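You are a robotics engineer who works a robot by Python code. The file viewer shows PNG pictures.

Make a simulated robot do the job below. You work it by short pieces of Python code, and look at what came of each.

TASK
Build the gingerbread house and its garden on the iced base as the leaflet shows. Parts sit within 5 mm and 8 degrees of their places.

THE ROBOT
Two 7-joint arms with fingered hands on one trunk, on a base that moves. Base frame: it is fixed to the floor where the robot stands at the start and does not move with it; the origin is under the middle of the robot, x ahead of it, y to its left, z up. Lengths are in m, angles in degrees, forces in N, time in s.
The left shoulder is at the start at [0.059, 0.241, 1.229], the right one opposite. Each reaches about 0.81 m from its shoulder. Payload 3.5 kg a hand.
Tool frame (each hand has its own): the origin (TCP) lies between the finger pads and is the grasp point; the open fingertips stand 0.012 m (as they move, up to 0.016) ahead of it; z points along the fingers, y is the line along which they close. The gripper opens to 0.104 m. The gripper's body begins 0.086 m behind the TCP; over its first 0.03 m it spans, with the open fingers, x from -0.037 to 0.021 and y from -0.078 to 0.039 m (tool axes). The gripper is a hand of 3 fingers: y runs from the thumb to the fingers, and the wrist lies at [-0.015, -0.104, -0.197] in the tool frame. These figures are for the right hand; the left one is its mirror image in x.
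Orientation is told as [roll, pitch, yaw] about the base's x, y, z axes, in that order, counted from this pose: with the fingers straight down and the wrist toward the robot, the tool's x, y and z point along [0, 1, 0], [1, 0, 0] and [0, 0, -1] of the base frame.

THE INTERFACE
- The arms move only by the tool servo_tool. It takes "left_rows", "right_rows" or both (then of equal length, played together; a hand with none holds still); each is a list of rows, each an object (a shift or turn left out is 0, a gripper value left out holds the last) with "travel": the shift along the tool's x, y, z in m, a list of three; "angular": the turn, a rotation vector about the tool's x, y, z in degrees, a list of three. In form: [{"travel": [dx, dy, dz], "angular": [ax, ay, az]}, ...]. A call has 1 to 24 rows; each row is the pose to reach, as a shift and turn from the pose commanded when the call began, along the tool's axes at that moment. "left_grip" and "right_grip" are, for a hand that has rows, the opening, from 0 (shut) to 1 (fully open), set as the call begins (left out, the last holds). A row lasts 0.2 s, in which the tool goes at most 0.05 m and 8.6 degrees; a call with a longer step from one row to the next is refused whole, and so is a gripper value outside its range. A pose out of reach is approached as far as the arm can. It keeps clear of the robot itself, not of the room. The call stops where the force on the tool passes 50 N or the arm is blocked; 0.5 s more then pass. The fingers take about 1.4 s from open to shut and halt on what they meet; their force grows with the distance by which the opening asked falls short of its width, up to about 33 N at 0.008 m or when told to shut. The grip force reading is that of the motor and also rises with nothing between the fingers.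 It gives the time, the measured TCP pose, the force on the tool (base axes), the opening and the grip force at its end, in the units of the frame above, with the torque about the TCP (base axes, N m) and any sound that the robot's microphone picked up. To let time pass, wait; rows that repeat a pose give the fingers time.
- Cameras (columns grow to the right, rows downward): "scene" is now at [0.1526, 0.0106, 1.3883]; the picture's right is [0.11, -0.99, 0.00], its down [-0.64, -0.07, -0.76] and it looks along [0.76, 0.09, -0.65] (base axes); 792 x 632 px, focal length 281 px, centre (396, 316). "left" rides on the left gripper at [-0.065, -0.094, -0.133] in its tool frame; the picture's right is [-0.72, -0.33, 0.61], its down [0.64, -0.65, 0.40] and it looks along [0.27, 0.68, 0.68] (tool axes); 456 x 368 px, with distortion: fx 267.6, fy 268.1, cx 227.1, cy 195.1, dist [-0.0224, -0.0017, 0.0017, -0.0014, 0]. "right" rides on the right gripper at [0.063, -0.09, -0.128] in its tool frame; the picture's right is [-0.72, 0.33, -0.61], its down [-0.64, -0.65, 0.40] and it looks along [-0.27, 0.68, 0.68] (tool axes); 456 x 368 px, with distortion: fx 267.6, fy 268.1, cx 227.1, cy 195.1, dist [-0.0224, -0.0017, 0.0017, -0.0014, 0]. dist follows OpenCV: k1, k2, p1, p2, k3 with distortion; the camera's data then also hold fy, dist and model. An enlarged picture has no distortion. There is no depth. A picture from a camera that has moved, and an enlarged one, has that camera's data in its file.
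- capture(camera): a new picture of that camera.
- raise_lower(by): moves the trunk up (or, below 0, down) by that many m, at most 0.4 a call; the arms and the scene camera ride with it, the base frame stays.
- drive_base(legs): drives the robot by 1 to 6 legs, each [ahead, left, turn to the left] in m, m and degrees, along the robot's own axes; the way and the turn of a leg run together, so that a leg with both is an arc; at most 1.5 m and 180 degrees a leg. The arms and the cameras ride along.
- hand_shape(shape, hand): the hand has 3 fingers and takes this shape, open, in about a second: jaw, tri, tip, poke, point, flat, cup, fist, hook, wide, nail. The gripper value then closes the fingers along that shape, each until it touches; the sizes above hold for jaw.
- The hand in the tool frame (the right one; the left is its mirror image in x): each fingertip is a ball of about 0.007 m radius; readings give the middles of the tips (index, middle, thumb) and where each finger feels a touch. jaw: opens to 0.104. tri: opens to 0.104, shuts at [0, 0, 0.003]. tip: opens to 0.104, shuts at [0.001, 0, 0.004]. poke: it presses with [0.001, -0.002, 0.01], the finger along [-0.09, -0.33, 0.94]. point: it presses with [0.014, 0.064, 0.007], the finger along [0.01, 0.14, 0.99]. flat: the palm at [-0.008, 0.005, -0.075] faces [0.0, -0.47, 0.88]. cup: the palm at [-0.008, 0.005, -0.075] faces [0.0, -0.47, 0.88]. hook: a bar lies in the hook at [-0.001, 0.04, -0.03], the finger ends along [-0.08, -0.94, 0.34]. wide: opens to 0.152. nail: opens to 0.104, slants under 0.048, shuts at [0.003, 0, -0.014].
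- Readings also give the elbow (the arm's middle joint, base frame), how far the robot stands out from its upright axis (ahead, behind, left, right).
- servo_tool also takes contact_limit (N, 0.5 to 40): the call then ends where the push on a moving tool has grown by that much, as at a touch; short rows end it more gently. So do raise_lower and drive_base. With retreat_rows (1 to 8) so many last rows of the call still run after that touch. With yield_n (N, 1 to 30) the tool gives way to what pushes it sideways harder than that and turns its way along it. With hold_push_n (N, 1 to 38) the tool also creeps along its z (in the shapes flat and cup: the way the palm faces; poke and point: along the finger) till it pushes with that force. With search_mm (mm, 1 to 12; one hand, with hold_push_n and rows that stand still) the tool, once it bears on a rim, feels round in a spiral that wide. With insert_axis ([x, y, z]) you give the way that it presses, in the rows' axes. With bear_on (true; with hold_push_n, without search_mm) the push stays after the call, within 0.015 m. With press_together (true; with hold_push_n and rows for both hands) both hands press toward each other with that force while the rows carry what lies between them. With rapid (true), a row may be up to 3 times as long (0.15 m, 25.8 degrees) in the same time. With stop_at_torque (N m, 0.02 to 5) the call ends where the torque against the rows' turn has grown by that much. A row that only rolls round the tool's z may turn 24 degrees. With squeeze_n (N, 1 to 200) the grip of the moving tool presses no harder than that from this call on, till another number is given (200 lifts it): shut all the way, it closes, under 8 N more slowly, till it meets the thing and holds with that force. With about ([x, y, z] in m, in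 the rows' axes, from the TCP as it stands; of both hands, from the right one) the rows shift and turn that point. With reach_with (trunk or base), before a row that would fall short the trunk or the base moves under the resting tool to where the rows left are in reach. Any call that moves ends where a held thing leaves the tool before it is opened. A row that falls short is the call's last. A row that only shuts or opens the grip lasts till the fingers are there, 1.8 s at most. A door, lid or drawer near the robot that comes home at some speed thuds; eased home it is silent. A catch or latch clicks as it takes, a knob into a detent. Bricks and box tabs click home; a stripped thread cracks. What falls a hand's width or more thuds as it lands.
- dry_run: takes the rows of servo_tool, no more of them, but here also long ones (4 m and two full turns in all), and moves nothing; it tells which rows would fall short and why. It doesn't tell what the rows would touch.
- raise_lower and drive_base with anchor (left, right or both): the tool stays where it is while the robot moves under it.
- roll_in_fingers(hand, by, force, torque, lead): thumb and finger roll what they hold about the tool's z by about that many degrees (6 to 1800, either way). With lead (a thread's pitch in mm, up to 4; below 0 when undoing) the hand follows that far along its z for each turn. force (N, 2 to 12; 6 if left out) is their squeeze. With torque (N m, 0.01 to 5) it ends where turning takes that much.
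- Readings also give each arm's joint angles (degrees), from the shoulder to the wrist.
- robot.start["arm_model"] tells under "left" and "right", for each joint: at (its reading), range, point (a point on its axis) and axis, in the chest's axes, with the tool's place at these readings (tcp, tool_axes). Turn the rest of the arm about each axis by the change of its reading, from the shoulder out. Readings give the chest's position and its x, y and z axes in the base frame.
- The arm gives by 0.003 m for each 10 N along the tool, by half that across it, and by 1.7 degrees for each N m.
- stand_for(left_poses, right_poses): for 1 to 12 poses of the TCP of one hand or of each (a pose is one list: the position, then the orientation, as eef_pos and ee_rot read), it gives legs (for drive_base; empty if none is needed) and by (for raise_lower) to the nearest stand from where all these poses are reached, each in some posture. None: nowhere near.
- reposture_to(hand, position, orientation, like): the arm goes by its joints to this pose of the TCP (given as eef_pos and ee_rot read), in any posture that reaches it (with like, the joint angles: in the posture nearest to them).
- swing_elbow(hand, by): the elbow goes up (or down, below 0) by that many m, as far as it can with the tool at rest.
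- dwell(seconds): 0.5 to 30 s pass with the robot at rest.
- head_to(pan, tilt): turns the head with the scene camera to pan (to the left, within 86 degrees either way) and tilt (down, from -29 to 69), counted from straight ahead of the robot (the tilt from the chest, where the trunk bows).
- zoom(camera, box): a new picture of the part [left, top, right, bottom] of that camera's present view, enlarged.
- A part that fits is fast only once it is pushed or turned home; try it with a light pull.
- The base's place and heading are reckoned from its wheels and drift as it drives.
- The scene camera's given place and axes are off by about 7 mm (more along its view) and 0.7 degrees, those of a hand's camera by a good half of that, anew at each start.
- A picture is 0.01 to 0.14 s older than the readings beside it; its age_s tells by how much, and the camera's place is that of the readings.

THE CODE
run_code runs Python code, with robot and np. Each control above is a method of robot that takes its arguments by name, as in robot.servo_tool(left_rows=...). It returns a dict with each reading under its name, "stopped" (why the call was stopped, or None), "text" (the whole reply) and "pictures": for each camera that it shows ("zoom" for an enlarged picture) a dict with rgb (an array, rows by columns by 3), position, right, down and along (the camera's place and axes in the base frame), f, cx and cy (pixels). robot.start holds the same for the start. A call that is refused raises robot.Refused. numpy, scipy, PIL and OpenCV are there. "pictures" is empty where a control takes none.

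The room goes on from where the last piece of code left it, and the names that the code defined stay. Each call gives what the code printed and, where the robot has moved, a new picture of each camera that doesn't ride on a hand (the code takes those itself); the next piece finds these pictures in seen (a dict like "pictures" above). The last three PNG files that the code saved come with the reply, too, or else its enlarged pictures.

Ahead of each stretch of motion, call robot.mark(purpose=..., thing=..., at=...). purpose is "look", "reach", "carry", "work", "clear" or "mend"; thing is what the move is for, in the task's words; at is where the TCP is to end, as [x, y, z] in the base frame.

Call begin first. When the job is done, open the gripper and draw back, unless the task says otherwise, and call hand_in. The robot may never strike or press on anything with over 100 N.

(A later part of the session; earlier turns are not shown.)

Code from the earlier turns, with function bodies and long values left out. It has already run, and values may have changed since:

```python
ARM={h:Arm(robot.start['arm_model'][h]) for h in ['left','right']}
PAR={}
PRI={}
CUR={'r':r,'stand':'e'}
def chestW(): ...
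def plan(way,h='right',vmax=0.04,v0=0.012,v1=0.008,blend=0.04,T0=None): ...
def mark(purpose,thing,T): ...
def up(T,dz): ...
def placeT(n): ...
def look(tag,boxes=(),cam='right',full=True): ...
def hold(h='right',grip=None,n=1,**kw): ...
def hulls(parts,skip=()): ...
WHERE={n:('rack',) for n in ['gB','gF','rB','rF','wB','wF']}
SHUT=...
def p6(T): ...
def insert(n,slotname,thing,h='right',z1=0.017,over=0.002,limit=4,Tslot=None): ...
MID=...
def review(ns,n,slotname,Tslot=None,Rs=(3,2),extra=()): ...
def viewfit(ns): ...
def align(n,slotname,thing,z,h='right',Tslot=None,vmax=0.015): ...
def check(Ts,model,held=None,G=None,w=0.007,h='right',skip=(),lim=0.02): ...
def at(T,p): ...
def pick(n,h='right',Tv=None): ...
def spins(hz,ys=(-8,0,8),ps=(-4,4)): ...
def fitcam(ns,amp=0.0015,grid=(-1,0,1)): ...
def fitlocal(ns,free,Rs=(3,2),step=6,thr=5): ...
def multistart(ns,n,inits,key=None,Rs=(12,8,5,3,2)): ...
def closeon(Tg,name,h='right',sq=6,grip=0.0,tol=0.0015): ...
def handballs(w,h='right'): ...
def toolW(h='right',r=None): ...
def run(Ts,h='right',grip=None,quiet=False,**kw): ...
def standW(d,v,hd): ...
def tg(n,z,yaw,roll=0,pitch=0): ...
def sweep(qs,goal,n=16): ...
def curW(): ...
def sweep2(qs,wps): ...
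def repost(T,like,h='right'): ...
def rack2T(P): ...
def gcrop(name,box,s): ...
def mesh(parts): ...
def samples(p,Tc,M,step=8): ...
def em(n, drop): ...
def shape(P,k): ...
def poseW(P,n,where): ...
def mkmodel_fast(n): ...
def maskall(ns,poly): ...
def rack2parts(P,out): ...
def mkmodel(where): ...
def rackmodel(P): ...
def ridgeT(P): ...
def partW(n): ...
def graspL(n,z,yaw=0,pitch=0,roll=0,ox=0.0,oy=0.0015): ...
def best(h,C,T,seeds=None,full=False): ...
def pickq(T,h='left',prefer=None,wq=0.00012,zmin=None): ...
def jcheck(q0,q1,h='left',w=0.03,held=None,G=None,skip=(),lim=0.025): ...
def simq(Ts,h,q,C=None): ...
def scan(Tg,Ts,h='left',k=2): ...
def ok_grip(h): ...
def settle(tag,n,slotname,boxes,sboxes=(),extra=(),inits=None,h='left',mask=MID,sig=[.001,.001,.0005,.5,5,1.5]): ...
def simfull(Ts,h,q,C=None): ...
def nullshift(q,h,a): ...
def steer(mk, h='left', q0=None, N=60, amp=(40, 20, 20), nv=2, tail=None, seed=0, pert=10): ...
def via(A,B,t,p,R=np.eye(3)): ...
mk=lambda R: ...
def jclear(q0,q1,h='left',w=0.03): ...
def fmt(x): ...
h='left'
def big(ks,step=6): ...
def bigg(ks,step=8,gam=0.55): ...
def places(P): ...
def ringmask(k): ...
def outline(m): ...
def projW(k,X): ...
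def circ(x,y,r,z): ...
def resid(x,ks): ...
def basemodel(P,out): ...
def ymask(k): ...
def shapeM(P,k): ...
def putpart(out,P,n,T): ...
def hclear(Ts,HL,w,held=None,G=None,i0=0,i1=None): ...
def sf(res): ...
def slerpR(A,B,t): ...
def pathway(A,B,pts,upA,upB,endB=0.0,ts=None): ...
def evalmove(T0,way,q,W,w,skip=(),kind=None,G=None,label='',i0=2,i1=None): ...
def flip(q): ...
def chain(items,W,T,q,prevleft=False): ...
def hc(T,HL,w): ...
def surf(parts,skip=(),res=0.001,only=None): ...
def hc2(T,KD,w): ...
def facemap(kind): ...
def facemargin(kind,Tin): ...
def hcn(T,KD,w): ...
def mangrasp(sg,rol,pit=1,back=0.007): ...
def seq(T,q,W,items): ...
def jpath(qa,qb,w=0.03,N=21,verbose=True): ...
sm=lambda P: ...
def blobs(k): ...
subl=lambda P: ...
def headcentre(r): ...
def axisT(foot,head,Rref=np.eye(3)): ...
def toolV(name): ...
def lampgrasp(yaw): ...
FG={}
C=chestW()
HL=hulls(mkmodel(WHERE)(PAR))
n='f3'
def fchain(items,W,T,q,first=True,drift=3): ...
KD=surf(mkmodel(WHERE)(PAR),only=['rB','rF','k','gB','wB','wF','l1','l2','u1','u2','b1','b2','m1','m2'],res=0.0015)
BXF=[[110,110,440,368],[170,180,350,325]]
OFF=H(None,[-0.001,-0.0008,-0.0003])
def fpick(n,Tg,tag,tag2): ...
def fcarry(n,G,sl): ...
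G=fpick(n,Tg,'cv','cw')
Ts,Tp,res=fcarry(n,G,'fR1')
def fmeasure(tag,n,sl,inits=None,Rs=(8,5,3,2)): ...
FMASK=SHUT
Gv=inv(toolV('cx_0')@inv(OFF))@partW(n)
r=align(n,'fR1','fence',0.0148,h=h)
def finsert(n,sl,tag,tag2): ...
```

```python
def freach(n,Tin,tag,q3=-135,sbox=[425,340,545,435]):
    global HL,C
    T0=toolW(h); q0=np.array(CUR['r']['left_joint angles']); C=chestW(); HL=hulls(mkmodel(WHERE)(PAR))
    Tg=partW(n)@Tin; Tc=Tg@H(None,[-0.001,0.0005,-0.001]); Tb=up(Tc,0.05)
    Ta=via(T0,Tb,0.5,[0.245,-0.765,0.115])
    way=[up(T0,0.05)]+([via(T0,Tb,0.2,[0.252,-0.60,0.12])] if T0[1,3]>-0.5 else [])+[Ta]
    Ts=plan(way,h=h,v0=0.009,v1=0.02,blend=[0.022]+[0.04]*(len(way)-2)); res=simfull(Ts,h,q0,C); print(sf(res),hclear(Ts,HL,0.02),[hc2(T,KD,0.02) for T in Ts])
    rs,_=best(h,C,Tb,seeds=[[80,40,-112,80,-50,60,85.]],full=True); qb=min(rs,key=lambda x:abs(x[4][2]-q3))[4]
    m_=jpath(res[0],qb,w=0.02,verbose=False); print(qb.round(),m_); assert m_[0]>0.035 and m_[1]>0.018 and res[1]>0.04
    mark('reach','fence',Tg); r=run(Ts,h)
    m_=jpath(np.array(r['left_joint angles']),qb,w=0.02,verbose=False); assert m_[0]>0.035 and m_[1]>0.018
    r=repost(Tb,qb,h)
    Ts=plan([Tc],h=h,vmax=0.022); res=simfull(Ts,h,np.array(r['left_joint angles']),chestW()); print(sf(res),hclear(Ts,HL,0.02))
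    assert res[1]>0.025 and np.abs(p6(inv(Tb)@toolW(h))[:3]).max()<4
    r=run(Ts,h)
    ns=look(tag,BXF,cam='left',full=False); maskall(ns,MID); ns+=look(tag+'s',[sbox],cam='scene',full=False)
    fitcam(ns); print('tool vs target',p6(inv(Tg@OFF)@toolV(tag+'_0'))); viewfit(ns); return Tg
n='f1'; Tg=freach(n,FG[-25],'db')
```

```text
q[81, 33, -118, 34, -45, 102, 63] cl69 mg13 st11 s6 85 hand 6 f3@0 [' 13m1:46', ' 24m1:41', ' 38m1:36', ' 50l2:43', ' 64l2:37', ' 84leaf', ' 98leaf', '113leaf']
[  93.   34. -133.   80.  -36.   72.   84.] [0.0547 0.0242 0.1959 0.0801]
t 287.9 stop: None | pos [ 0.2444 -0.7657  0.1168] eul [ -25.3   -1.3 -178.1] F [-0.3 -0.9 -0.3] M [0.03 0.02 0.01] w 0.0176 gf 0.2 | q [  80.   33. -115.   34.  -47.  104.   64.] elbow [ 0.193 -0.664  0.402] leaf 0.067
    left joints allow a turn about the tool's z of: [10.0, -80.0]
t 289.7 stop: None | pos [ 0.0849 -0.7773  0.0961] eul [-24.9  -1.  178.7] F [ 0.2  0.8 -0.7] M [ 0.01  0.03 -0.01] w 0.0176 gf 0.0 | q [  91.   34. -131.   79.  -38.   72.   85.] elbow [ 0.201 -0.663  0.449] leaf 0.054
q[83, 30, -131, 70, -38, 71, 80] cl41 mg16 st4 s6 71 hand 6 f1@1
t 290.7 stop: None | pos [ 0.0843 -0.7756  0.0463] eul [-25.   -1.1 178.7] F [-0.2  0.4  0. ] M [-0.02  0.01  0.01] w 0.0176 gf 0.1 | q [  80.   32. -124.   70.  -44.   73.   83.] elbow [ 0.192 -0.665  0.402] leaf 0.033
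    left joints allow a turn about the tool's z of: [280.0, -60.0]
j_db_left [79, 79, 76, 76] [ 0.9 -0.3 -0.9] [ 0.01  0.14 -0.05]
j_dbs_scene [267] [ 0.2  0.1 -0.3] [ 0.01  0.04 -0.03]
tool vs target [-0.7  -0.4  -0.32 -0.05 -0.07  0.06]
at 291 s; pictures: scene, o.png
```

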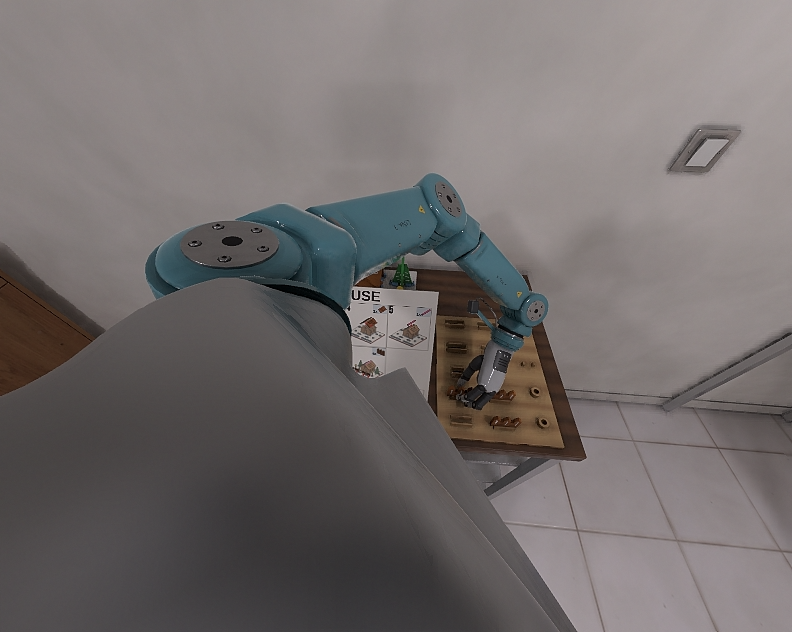

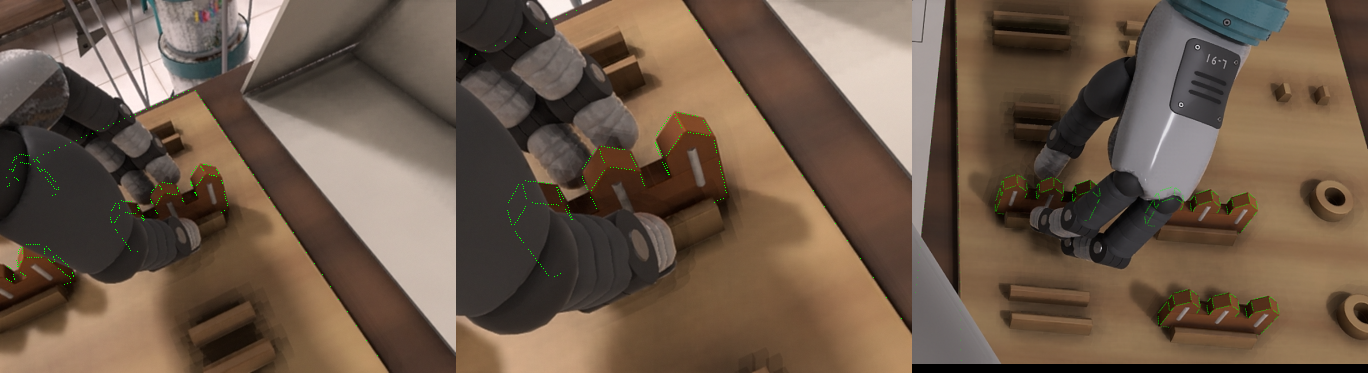

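```python
def fcarry(n,G,sl):
    T0=toolW(h); q0=np.array(CUR['r']['left_joint angles']); Tp=placeT(sl)@inv(G)
    way=[up(T0,0.06),at(T0,[0.245,-0.765,0.115])]+([at(Tp,[0.251,-0.60,0.12])] if Tp[1,3]>-0.56 else [])+[H(None,[-0.002,0,0.06])@Tp,up(Tp,0.02)]
    Ts=plan(way,h=h,v0=0.007,blend=[0.03,0.05]+[0.04]*(len(way)-4)+[0.03]); res=simfull(Ts,h,q0,chestW()); print(len(Ts),sf(res))
    check(Ts,mkmodel(WHERE),held=shape(PAR,'f'),G=G,h=h,skip=[n],lim=0.025); return Ts,Tp,res
G=fpick(n,Tg,'db','dc'); Ts,Tp,res=fcarry(n,G,'fR2')
assert res[1]>0.03 and ok_grip(h)
mark('carry','fence',Tp); r=run(Ts,h)
WHERE[n]=('hand',toolW(h)@G); PRI['h_'+n][1][:]=[.005,.004,.003,4,10,8]; print(ok_grip(h),r['left_fingertips'])
ns=fmeasure('dd',n,'fR2',[np.zeros(6)]+spins(0.024,ys=(-6,0,6),ps=(-6,0,6)))
```

```text
t 292.1 stop: None | pos [ 0.0829 -0.7755  0.046 ] eul [-24.9  -1.1 178.7] F [-2.9  1.   1.7] M [-0.    0.02 -0.01] w 0.0025 gf 6.3 | q [  81.   32. -124.   70.  -44.   73.   83.] elbow [ 0.192 -0.665  0.402] leaf 0.034
    left_touch: [[-0.0058, 0.0037, 0.0036], [0.015, 0.0077, 0.011], [-0.0002, -0.0036, 0.0022]] | left joints allow a turn about the tool's z of: [280.0, -60.0]
[[-0.0064, 0.0089, 0.0054], [0.0111, 0.0098, 0.0053], [-0.0001, -0.009, 0.0032]]
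j_dc_left [80, 80, 80, 78] [-0.  -1.5 -0. ] [ 0.05  0.02 -0.01]
tool vs target [-0.96  4.57 -0.45 -0.1   0.07  0.13]
grip True
12 q[84, 55, -130, 65, -49, 86, 60] cl42 mg17 st11 s6 73
near: 0 h18hold p4hold | 10 p18f3 | 11 h23sfR2 p9sfR2
t 294.9 stop: None | pos [ 0.2478 -0.624   0.0684] eul [-24.9  -1.2 178.7] F [-0.5  0.1  0.4] M [-0.01  0.    0.02] w 0.0025 gf 6.1 | q [  80.   57. -122.   65.  -54.   88.   61.] elbow [ 0.232 -0.546  0.42 ] leaf 0.091
    left_touch: [[-0.0052, 0.0027, 0.0042], [0.0111, 0.003, 0.0049], [0.0001, -0.0046, 0.0028]] | left joints allow a turn about the tool's z of: [260.0, -90.0]
True [[-0.0063, 0.008, 0.0038], [0.0116, 0.009, 0.0038], [-0.0001, -0.009, 0.0032]]
j_dd_left [512, 503, 488, 481] [-0.6  0.6  0.6] [ 0.07  0.02 -0.25]
starts [137, 137, 137, 54, 51]
{'dd_0': '561:0.50', 'dd_1': '509:0.62', 'dd_2': '538:0.54'}
h_f1 [-1.7 -0.2  1.6] [-0.4 -4.2  0. ]; 
part in slot frame [-1.21 -0.8  20.51 -0.47 -4.15 -0.01]
tips on fence [[-8.6, 4.9, 28.2], [-10.3, -11.3, 20.6], [8.2, -1.0, 24.5]]
at 295 s; pictures: scene, o.png
```

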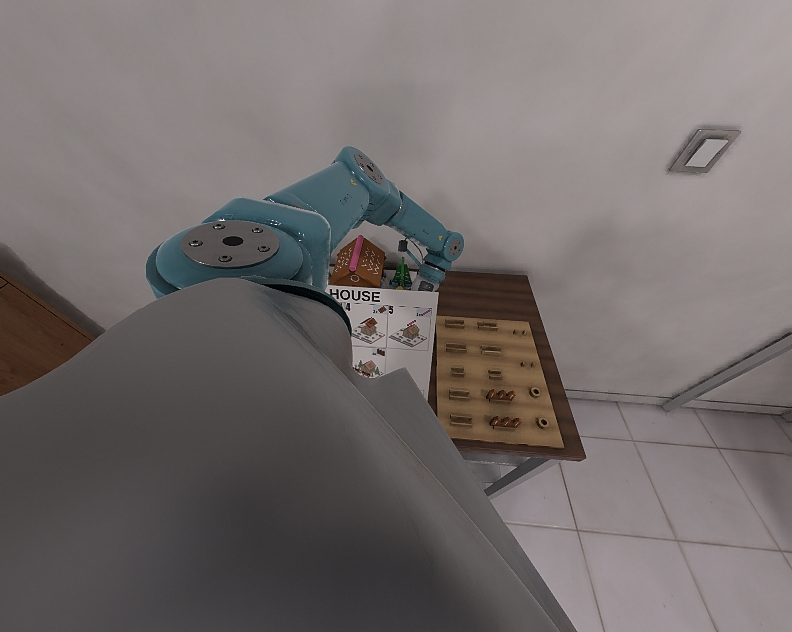

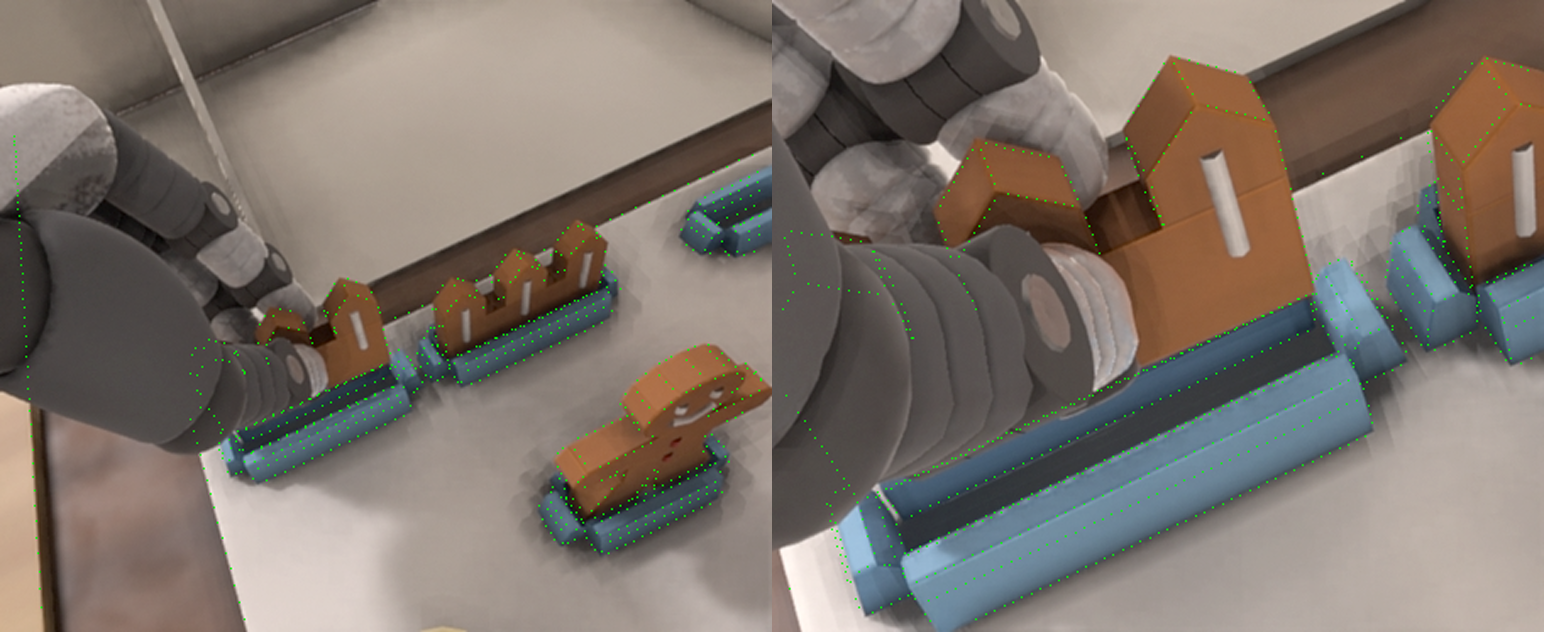

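```python
print(PAR['fen'],PRI['fen'])
fitcam(ns[:2],amp=0.001,grid=(-2,-1,0,1,2)); fitlocal(ns,['h_'+n,'q_f3'],Rs=(4,3,2)); print(p6(inv(placeT('fR2'))@partW(n)))
r=align(n,'fR2','fence',0.0148,h=h)
ns=fmeasure('de',n,'fR2',Rs=(5,3,2))
```

```text
[-0.1168  0.052   0.1261  0.0281  0.029 ] (array([-0.116 ,  0.052 ,  0.1255,  0.028 ,  0.031 ]), array([0.003, 0.003, 0.003, 0.003, 0.003]))
j_dd_left [537, 533, 527, 525] [-0.7  0.6  0.6] [ 0.07  0.03 -0.24]
{'dd_0': '559:0.41', 'dd_1': '529:0.44', 'dd_2': '550:0.48'}
h_f1 [-1.6 -0.   1.8] [-0.5 -4.2  0.1]; q_f3 [-0.5  0.2  0.2] [-0.5 -0.9 -0.4]; 
[-1.08 -0.69 20.77 -0.59 -4.14  0.05]
sim rows 3 ok True leaf 0.079 self 0.150 margin 22 q [  76.   53. -121.   55.  -50.   93.   55.] elbow [ 0.227 -0.563  0.403]
t 295.9 stop: None | pos [ 0.2512 -0.6235  0.0633] eul [-25.5  -5.3 178.7] F [ 0.8  0.6 -0.5] M [ 0.03 -0.01 -0.01] w 0.0029 gf 5.8 | q [  76.   53. -121.   55.  -50.   93.   55.] elbow [ 0.227 -0.564  0.403] leaf 0.080
    left_touch: [[-0.0043, 0.0035, 0.0041], [0.0106, 0.0021, 0.0047], [-0.0004, -0.0041, 0.0025]] | left joints allow a turn about the tool's z of: [250.0, -90.0]
j_de_left [606, 594, 588, 573] [0.3 0.1 0.1] [ 0.16 -0.02 -0.15]
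starts [132]
{'de_0': '563:0.43', 'de_1': '456:0.39', 'de_2': '506:0.40'}
h_f1 [-1.8  0.2  1.2] [ 0.7 -1.8 -0.5]; 
part in slot frame [ 0.    0.46 14.99  1.27  2.34 -0.59]
tips on fence [[-7.8, 5.1, 27.7], [-10.5, -11.1, 20.1], [8.7, -0.9, 24.7]]
at 296 s; pictures: scene, o.png
```

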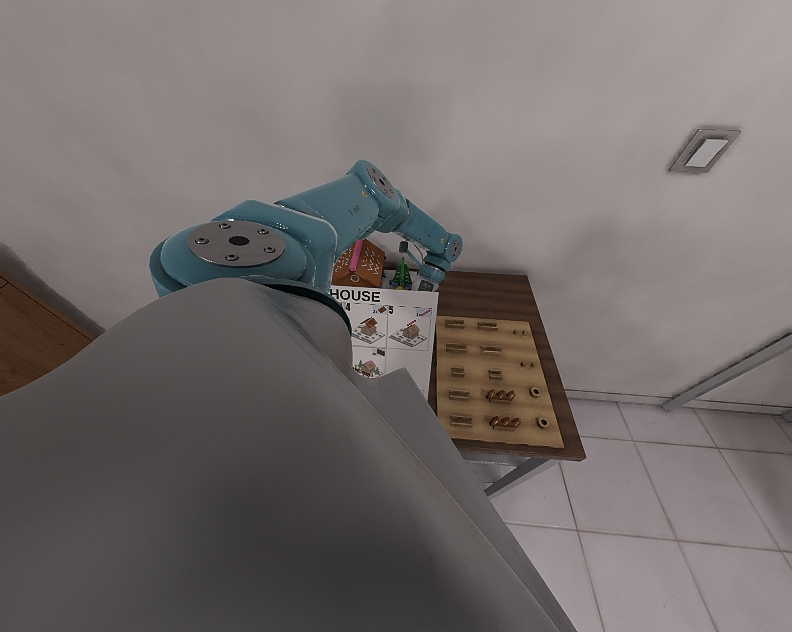

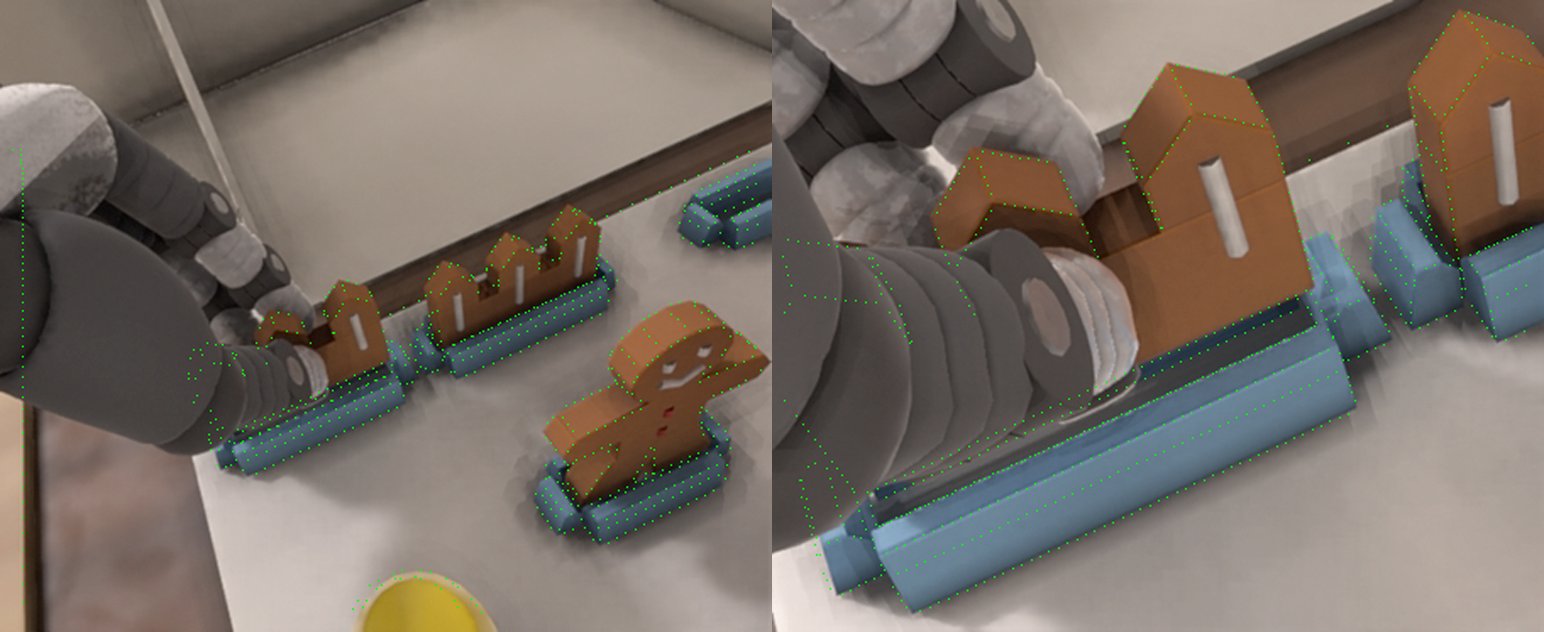

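```python
def finsert(n,sl,tag,tag2,keep=0.5):
    Gh=inv(toolW(h))@partW(n); e=p6(inv(placeT(sl))@partW(n)); Tsl=placeT(sl)@H(Ry(float(np.clip(keep*e[4],-1.5,1.5))))
    r=insert(n,sl,'fence',h=h,z1=0.0125,over=0.001,limit=3,Tslot=Tsl)
    zarm=p6(inv(placeT(sl))@toolW(h)@Gh)[2]; print('foot height',zarm)
    PRI['h_'+n]=(PAR['h_'+n].copy(),np.array([.002,.002,.002,4,6,6]))
    ns=fmeasure(tag,n,sl,Rs=(5,3,2)); e=p6(inv(placeT(sl))@partW(n))
    if zarm<2.0 and e[2]<2.5 and np.abs(e[3:]).max()<4:
        mark('clear','fence',toolW(h)); r=hold(h,grip=0.18)
        ns=settle(tag2,n,sl,BXF+[[195,215,315,312]],(),h=h,mask=MID); bigg([ns[0],ns[2]],gam=0.75,step=6); return True
    return False
finsert(n,'fR2','df','dg')
```

```text
sim rows 5 ok True leaf 0.073 self 0.150 margin 23 q [  74.   53. -121.   54.  -50.   90.   54.] elbow [ 0.225 -0.562  0.397]
t 297.7 stop: stopped in row 5 (left hand): the force on the tool changed by as much as was asked; the commanded pose now lies on the row's line, as far along as the tool got | pos [ 0.2506 -0.6238  0.0495] eul [-24.4  -4.1 179.2] F [-0.  -0.8  0.8] M [-0.03  0.    0.05] w 0.0041 gf 5.8 | q [  75.   53. -121.   55.  -50.   90.   55.] elbow [ 0.225 -0.562  0.398] leaf 0.074
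    left_touch: [[-0.0059, 0.0035, 0.0032], [0.0129, 0.0037, 0.0067], [0.0001, -0.0045, 0.0026]] | left joints allow a turn about the tool's z of: [250.0, -90.0] | stopped in row 5 (left hand): the force on the tool changed by as much as was asked; the commanded pose now lies on the row's line, as far along as the tool got
by arm: part in slot frame [-0.   -0.48  1.18  0.1  -0.07  0.02]
foot height 1.18
j_df_left [544, 540, 537, 526] [0.5 0.  0.3] [ 0.16  0.09 -0.13]
starts [102]
{'df_0': '507:0.41', 'df_1': '376:0.35', 'df_2': '316:0.36'}
h_f1 [-1.2  0.8  1.7] [ 0.2 -2.8  0.3]; 
part in slot frame [ 0.67  0.09  1.59 -0.39  0.13  0.81]
tips on fence [[-9.8, 5.0, 27.3], [-11.0, -9.8, 19.0], [8.2, -1.0, 23.7]]
t 298.9 stop: None | pos [ 0.2506 -0.6238  0.0495] eul [-24.4  -4.1 179.2] F [0.2 0.2 0.8] M [-0.01  0.01 -0.03] w 0.0189 gf 0.1 | q [  75.   53. -121.   55.  -50.   90.   55.] elbow [ 0.226 -0.562  0.398] leaf 0.074
    left joints allow a turn about the tool's z of: [250.0, -90.0]
[[-0.0053, 0.0164, 0.0042], [0.0114, 0.0166, 0.0036], [0.0005, -0.0173, 0.0029]]
j_dg_left [585, 568, 549, 548] [0.4 0.  0.2] [ 0.14  0.09 -0.12]
starts [74, 73, 26]
{'dg_0': '442:0.44', 'dg_1': '270:0.39', 'dg_2': '205:0.36'}
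q_f1 [-0.4  0.4  0. ] [-0.2 -1.3  0.6];
at 299 s; pictures: scene, o.png
```

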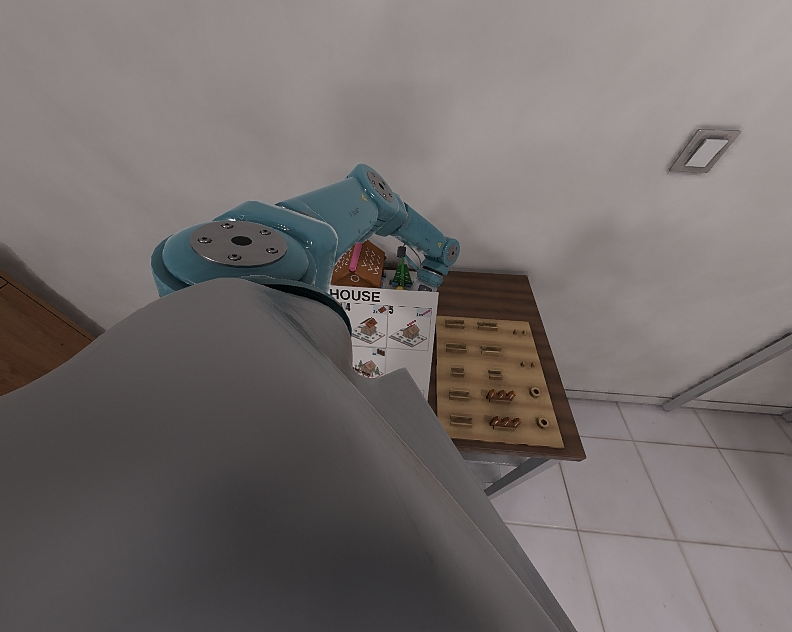

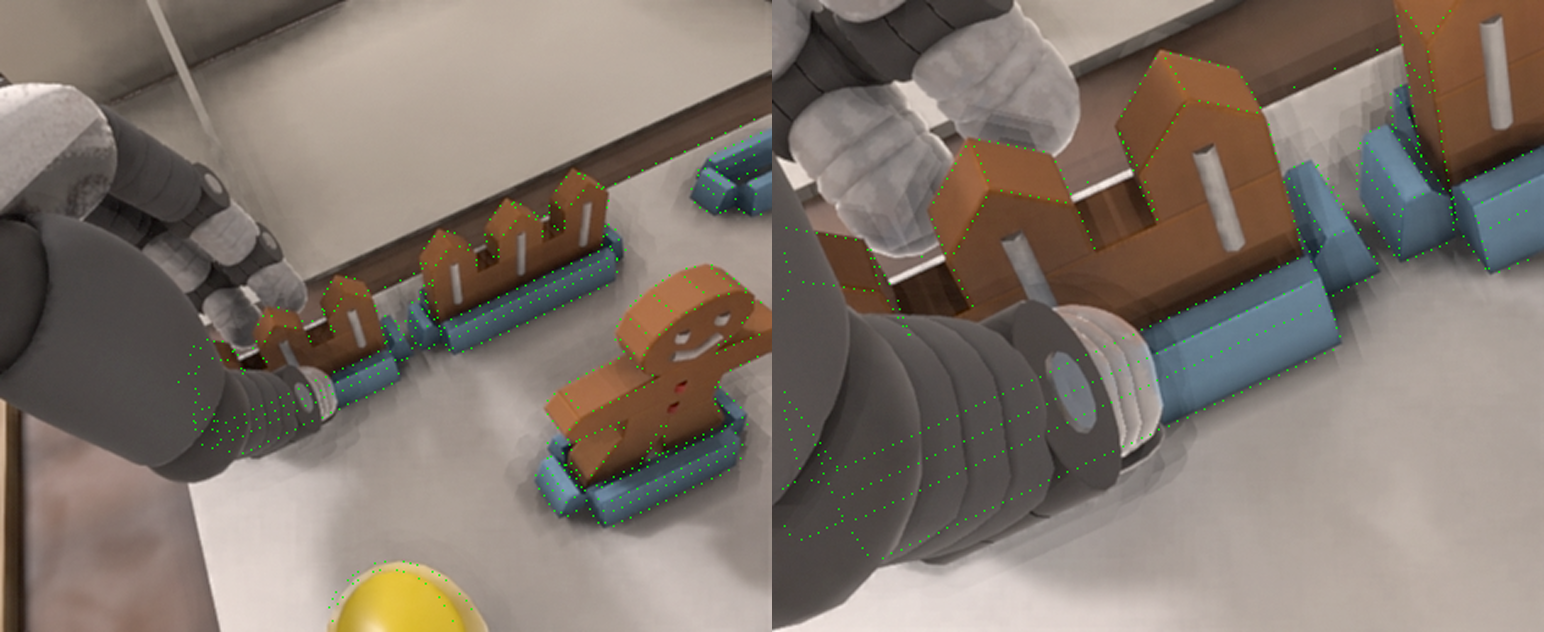

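```python
def freach2(n,Tin,tag,go=True,sbox=[445,340,565,435]):
    global HL,C
    T0=toolW(h); q0=np.array(CUR['r']['left_joint angles']); C=chestW(); HL=hulls(mkmodel(WHERE)(PAR))
    Tg=partW(n)@Tin; Tc=Tg@H(None,[-0.001,0.0,-0.0005])
    way=[up(T0,0.052)]+([via(T0,Tc,0.2,[0.252,-0.60,0.12])] if T0[1,3]>-0.5 else [])+[via(T0,Tc,0.6,[0.235,-0.78,0.12]),up(Tc,0.065),Tc]
    Ts=plan(way,h=h,v0=0.009,v1=0.007,blend=[0.022]+[0.04]*(len(way)-3)+[0.03]); res=simfull(Ts,h,q0,C); print(len(Ts),sf(res),[hc2(T,KD,0.02) for T in Ts[:10]]); check(Ts,mkmodel(WHERE),w=0.02,h=h,lim=0.02)
    r2=simfull(Ts,h,ARM[h].ik(inv(C)@T0,q0+np.array([-5,0,12,0,0,0,0]),it=30)[0],C); print('with drift',sf(r2))
    if not go: return Tg
    assert r2[1]>0.015
    mark('reach','fence',Tg); r=run(Ts,h)
    ns=look(tag,BXF,cam='left',full=False); maskall(ns,MID); ns+=look(tag+'s',[sbox],cam='scene',full=False)
    fitcam(ns); print('tool vs target',p6(inv(Tg@OFF)@toolV(tag+'_0'))); viewfit(ns); return Tg
n='f2'; Tg=freach2(n,up(FG[0],0.0012),'dh',go=False)
```

```text
14 q[77, 35, -112, 71, -49, 60, 72] cl34 mg22 st7 s6 60 [' 32l2:47', ' 40l2:46', ' 56l2:39', ' 72leaf', ' 77leaf', ' 87leaf', ' 94leaf', ' 98leaf', ' 92leaf', ' 80leaf']
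near: 0 h5f1 | 1 h16f1 | 11 h12f2 | 12 h6f2 | 13 h6f2
with drift q[73, 36, -104, 71, -55, 63, 75] cl24 mg20 st7 s6 63
at 299 s; pictures: none, as the robot has not moved
```

```python
Tg=freach(n,up(FG[0],0.0012),'dh',q3=-128,sbox=[445,340,565,435])
```

```text
q[83, 44, -114, 51, -46, 92, 59] cl83 mg22 st4 s6 91 hand 5 f1@0 [' 32l2:47', ' 39l2:46', ' 52l2:40', ' 71l2:37', ' 81leaf', ' 90leaf', ' 99leaf']
[  91.   36. -125.   79.  -38.   57.   72.] [0.0799 0.0263 0.1914 0.0822]
t 300.7 stop: None | pos [ 0.2465 -0.7645  0.1157] eul [-12.2  -2.7 178.8] F [-0.6 -0.9  0.6] M [ 0.01 -0.02 -0.01] w 0.0192 gf 0.1 | q [  82.   44. -113.   50.  -47.   94.   59.] elbow [ 0.218 -0.615  0.422] leaf 0.094
    left joints allow a turn about the tool's z of: [250.0, -90.0]
t 302.2 stop: None | pos [ 0.0825 -0.869   0.0927] eul [  0.   -1.1 178.7] F [ 0.1  0.2 -0.6] M [-0.01  0.02  0.01] w 0.0193 gf 0.1 | q [  90.   36. -123.   79.  -40.   58.   74.] elbow [ 0.207 -0.654  0.444] leaf 0.076
q[82, 33, -122, 71, -39, 57, 68] cl47 mg25 st3 s6 57 hand 6 f2@1
t 303.2 stop: None | pos [ 0.0823 -0.8689  0.0422] eul [  0.   -1.1 178.7] F [-0.3 -0.5 -0.4] M [-0.02 -0.   -0.02] w 0.0193 gf 0.0 | q [  82.   33. -122.   72.  -40.   56.   68.] elbow [ 0.195 -0.664  0.409] leaf 0.046
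    left joints allow a turn about the tool's z of: [230.0, -60.0]
j_dh_left [43, 43, 43, 42] [ 1.2 -1.1 -0.3] [0.01 0.07 0.05]
j_dhs_scene [169] [-0.2 -0.  -0.4] [-0.    0.06 -0.05]
tool vs target [-1.13  0.5  -0.16 -0.04  0.18  0.03]
at 303 s; pictures: scene, o.png
```

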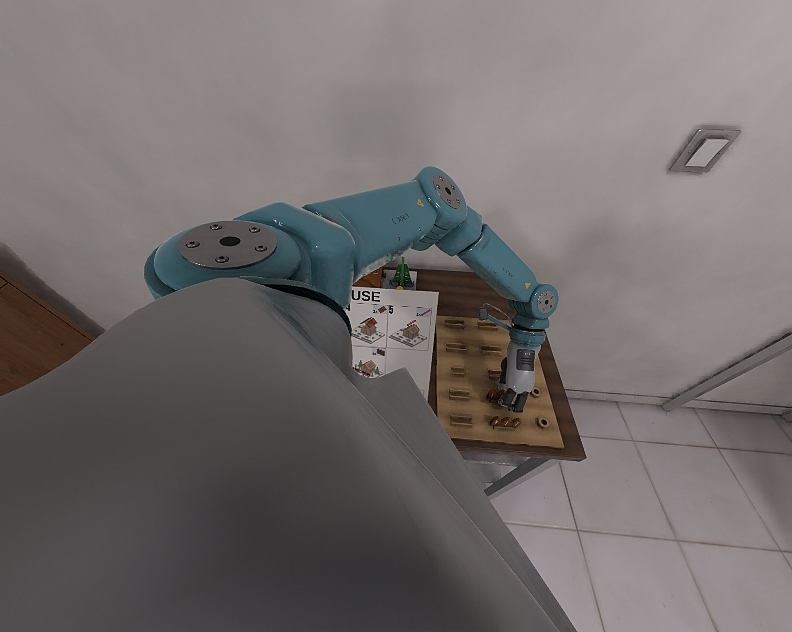

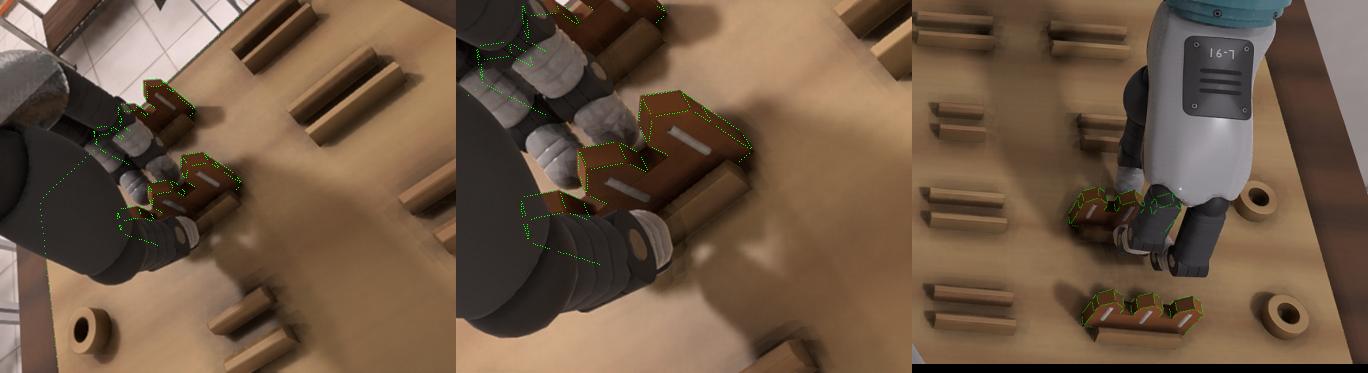

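```python
def fpick(n,Tg,tag):
    mark('reach','fence',Tg)
    Tv=closeon(Tg@OFF,tag+'_0',h=h,sq=6,tol=0.0006); G=pick(n,h,Tv); print('grip',ok_grip(h)); return G
G=fpick(n,Tg,'dh'); Ts,Tp,res=fcarry(n,G,'fL1'); print([hc2(T,KD,0.005) for T in Ts[-10:]])
hcmin=min(hcn(T,KD,0.005)[0] for T in Ts)
assert res[1]>0.03 and ok_grip(h) and hcmin>0.012
mark('carry','fence',Tp); r=run(Ts,h)
WHERE[n]=('hand',toolW(h)@G); PRI['h_'+n][1][:]=[.005,.004,.003,4,10,8]; print(ok_grip(h),r['left_fingertips'])
ns=fmeasure('di',n,'fL1',[np.zeros(6)]+spins(0.022,ys=(-6,0,6),ps=(-6,0,6)))
```

```text
t 304.9 stop: None | pos [ 0.0824 -0.8698  0.0425] eul [  0.1  -1.1 178.7] F [-0.4  0.5  0.6] M [ 0.    0.03 -0.01] w 0.0049 gf 6.1 | q [  82.   33. -122.   71.  -40.   56.   68.] elbow [ 0.194 -0.665  0.409] leaf 0.045
    left_touch: [[-0.0066, 0.0027, 0.0035], [0.0111, 0.0018, 0.0045], [0.0, -0.0054, 0.0025]] | left joints allow a turn about the tool's z of: [230.0, -60.0]
[[-0.0062, 0.0066, 0.0034], [0.0108, 0.0083, 0.0047], [-0.0005, -0.0111, 0.0025]]
grip True
17 q[97, 95, -140, 81, -58, 78, 27] cl55 mg7 st7 s6 57
near: 0 h19hold p5hold | 15 h23m2 p22sfL1 | 16 h16m2 p9sfL1
[' 69leaf', ' 63leaf', ' 63leaf', ' 62l2:40', ' 45m1:36', ' 43m1:36', ' 46k:59', ' 37m2:39', ' 25m2:44', ' 17m2:46']
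t 308.7 stop: None | pos [ 0.2556 -0.4492  0.0646] eul [  0.2  -1.1 178.8] F [-0.1 -1.  -1.1] M [0.01 0.04 0.  ] w 0.0045 gf 5.9 | q [  83.   93. -128.   80.  -55.   76.   26.] elbow [ 0.196 -0.363  0.457] leaf 0.095
    left_touch: [[-0.0058, 0.0019, 0.0026], [0.0113, 0.0017, 0.0044], [-0.0002, -0.0045, 0.0031]] | left joints allow a turn about the tool's z of: [150.0, -270.0]
True [[-0.0062, 0.0085, 0.0038], [0.0108, 0.0083, 0.0047], [0.0003, -0.01, 0.0018]]
j_di_left [704, 697, 684, 545] [ 0.1 -0.8 -0.7] [ 0.29  0.05 -0.11]
starts [161, 161, 161, 161, 161]
{'di_0': '681:0.43', 'di_1': '614:0.40', 'di_2': '460:0.37'}
h_f2 [2.9 1.  1. ] [ 1.2 -1.8  0.8]; 
part in slot frame [ 3.11  0.15 19.97  1.2  -1.7   0.75]
tips on fence [[-10.5, 0.7, 20.5], [-10.6, -16.3, 19.9], [8.0, -6.1, 21.6]]
at 309 s; pictures: scene, o.png
```

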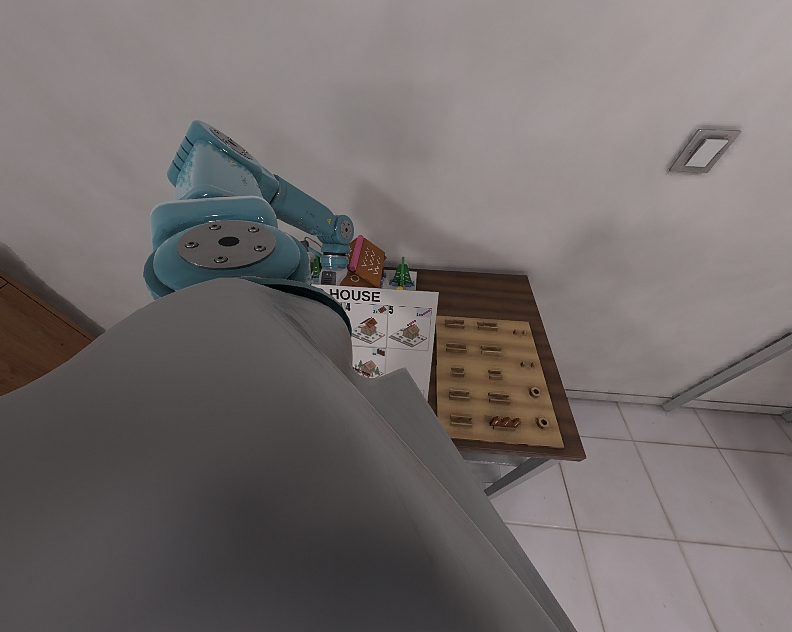

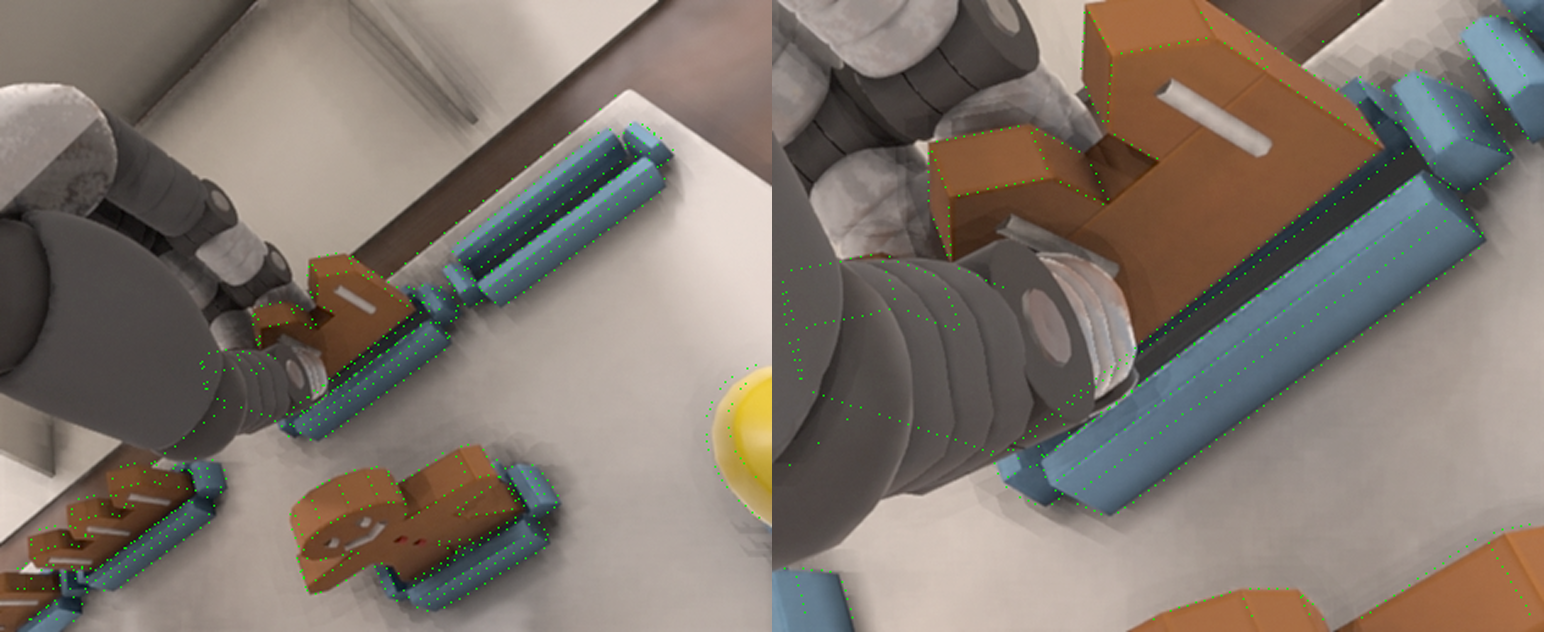

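```python
Gv=inv(toolV('di_0')@inv(OFF))@partW(n); Tsl=placeT('fL1')@H(Ry(-1.5),[0.0005,0,0]); Te=Tsl@inv(Gv)
hp,hr=handballs(0.018,h); d_,i_=KD[0].query(ap(Te,hp)); d_=d_-hr; print('thumb %.1f wrist %.1f camera %.1f'%(d_[36:54].min()*1000,d_[61]*1000,d_[60]*1000))
r=align(n,'fL1','fence',0.015,h=h,Tslot=Tsl)
ns=fmeasure('dj',n,'fL1',Rs=(5,3,2))
```

```text
thumb 9.5 wrist 11.1 camera 52.2
sim rows 2 ok True leaf 0.092 self 0.195 margin 19 q [  82.   93. -128.   80.  -54.   75.   24.] elbow [ 0.196 -0.363  0.457]
t 309.5 stop: None | pos [ 0.253  -0.4492  0.0603] eul [  1.4  -1.2 178. ] F [0.7 0.4 0.1] M [ 0.   -0.02 -0.01] w 0.0045 gf 5.7 | q [  82.   93. -128.   80.  -54.   75.   24.] elbow [ 0.195 -0.361  0.457] leaf 0.092
    left_touch: [[-0.0054, 0.0011, 0.0029], [0.0108, 0.0024, 0.0041], [0.0005, -0.0051, 0.0034]] | left joints allow a turn about the tool's z of: [150.0, -210.0]
j_dj_left [709, 699, 491, 486] [ 1.  -1.2 -0.3] [ 0.19  0.06 -0.08]
starts [157]
{'dj_0': '703:0.42', 'dj_1': '584:0.40', 'dj_2': '441:0.31'}
h_f2 [3.1 1.5 2.1] [ 1.1 -1.8  0.9]; 
part in slot frame [ 0.7   0.05 16.72 -0.14 -1.68  0.06]
tips on fence [[-10.8, 0.6, 20.0], [-11.0, -16.5, 19.4], [7.6, -6.2, 21.2]]
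at 310 s; pictures: scene, o.png
```

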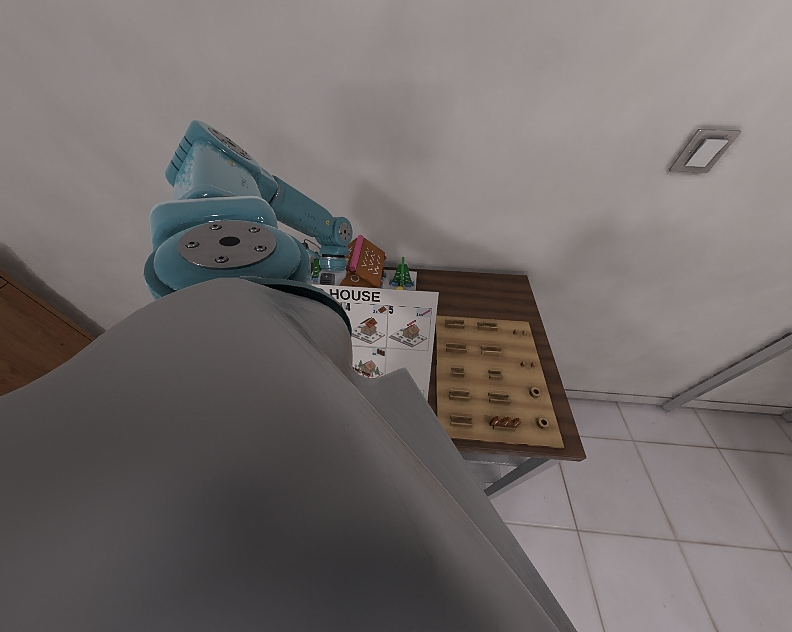

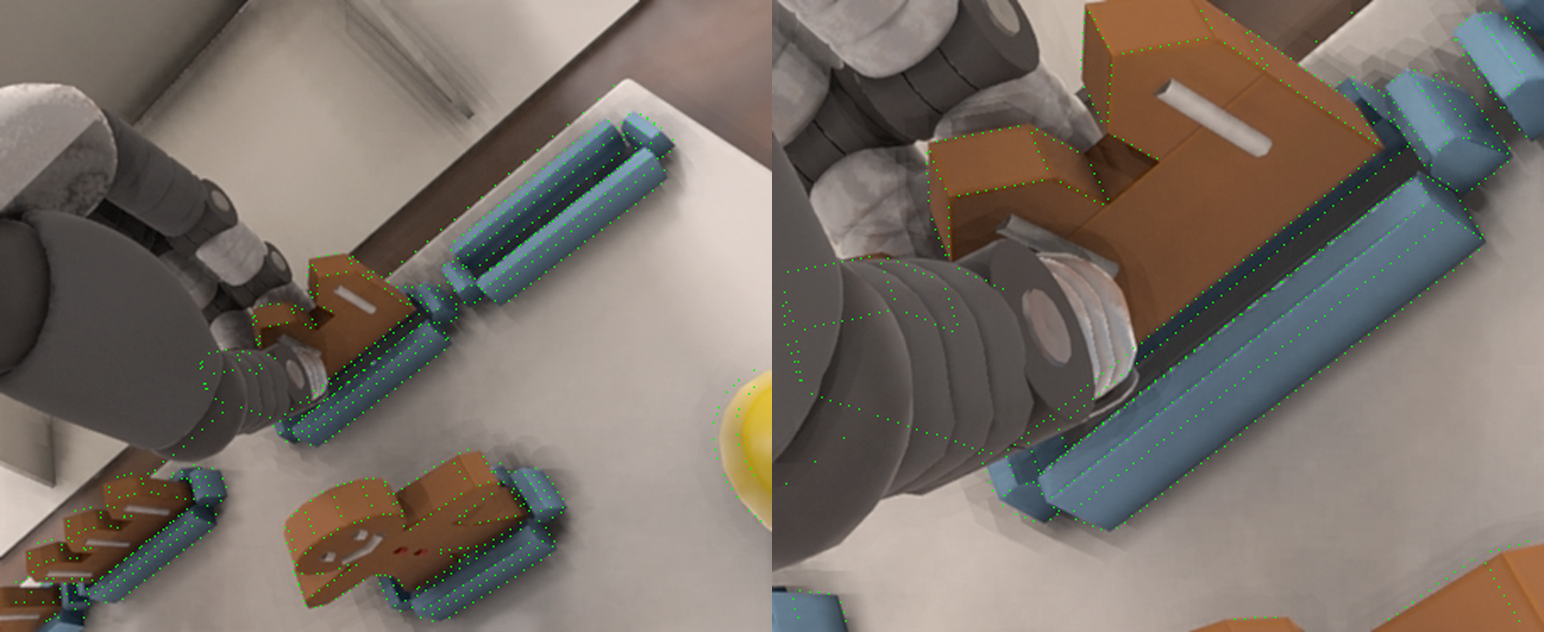

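```python
def finsert(n,sl,tag,tag2,keep=0.5,d=[0,0,0]):
    Gh=inv(toolW(h))@partW(n); e=p6(inv(placeT(sl))@partW(n)); Tsl=placeT(sl)@H(Ry(float(np.clip(keep*e[4],-1.5,1.5))),d)
    r=insert(n,sl,'fence',h=h,z1=0.0135,over=0.0005,limit=3,Tslot=Tsl)
    zarm=p6(inv(placeT(sl))@toolW(h)@Gh)[2]; print('foot height',zarm)
    PRI['h_'+n]=(PAR['h_'+n].copy(),np.array([.002,.002,.002,4,6,6]))
    ns=fmeasure(tag,n,sl,Rs=(5,3,2)); e=p6(inv(placeT(sl))@partW(n))
    if zarm<3.0 and e[2]<3.2 and np.abs(e[3:]).max()<4:
        mark('clear','fence',toolW(h)); r=hold(h,grip=0.18)
        ns=settle(tag2,n,sl,BXF+[[195,205,325,312]],(),h=h,mask=MID); bigg([ns[0],ns[2]],gam=0.75,step=6); return True
    return False
finsert(n,'fL1','dk','dl',keep=0.8,d=[0.0006,0.0003,0])
```

```text
sim rows 4 ok True leaf 0.090 self 0.194 margin 16 q [  80.   90. -131.   77.  -50.   72.   21.] elbow [ 0.203 -0.377  0.452]
t 311.1 stop: stopped in row 4 (left hand): the force on the tool changed by as much as was asked; the commanded pose now lies on the row's line, as far along as the tool got | pos [ 0.2528 -0.4488  0.046 ] eul [  1.2  -1.5 177.9] F [-0.4  0.2  1.8] M [-0.03 -0.01  0.05] w 0.0048 gf 5.8 | q [  80.   90. -130.   77.  -50.   73.   21.] elbow [ 0.202 -0.377  0.452] leaf 0.090
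    left_touch: [[-0.0062, 0.0018, 0.0021], [0.0109, 0.0015, 0.0038], [0.0002, -0.0055, 0.003]] | left joints allow a turn about the tool's z of: [150.0, -190.0] | stopped in row 4 (left hand): the force on the tool changed by as much as was asked; the commanded pose now lies on the row's line, as far along as the tool got
by arm: part in slot frame [-0.17  0.24  2.43  0.04 -0.01 -0.01]
foot height 2.42
j_dk_left [654, 599, 471, 454] [ 1.1 -0.2 -1.4] [ 0.24  0.09 -0.04]
starts [92]
{'dk_0': '632:0.36', 'dk_1': '541:0.36', 'dk_2': '323:0.51'}
h_f2 [4.3 2.1 2.2] [ 1.3 -2.   1.1]; 
part in slot frame [ 1.61  1.12  2.5   0.28 -1.51  0.2 ]
tips on fence [[-11.3, 0.5, 19.5], [-11.5, -16.5, 19.0], [7.2, -6.4, 20.7]]
t 312.4 stop: None | pos [ 0.2528 -0.4488  0.046 ] eul [  1.2  -1.5 177.9] F [-0.1  1.   0.5] M [-0.02  0.02  0.  ] w 0.0181 gf 0.0 | q [  80.   90. -130.   77.  -50.   73.   21.] elbow [ 0.202 -0.378  0.452] leaf 0.090
    left joints allow a turn about the tool's z of: [150.0, -190.0]
[[-0.0057, 0.0162, 0.0036], [0.0116, 0.0153, 0.0039], [0.0002, -0.0169, 0.0029]]
j_dl_left [689, 670, 522, 473] [ 1.  -0.1 -1.2] [ 0.26  0.13 -0.08]
starts [79, 79, 79]
{'dl_0': '595:0.37', 'dl_1': '479:0.38', 'dl_2': '307:0.44'}
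q_f2 [-0.4  0.5  0.1] [ 0.2 -1.3 -0.2];
at 312 s; pictures: scene, o.png
```

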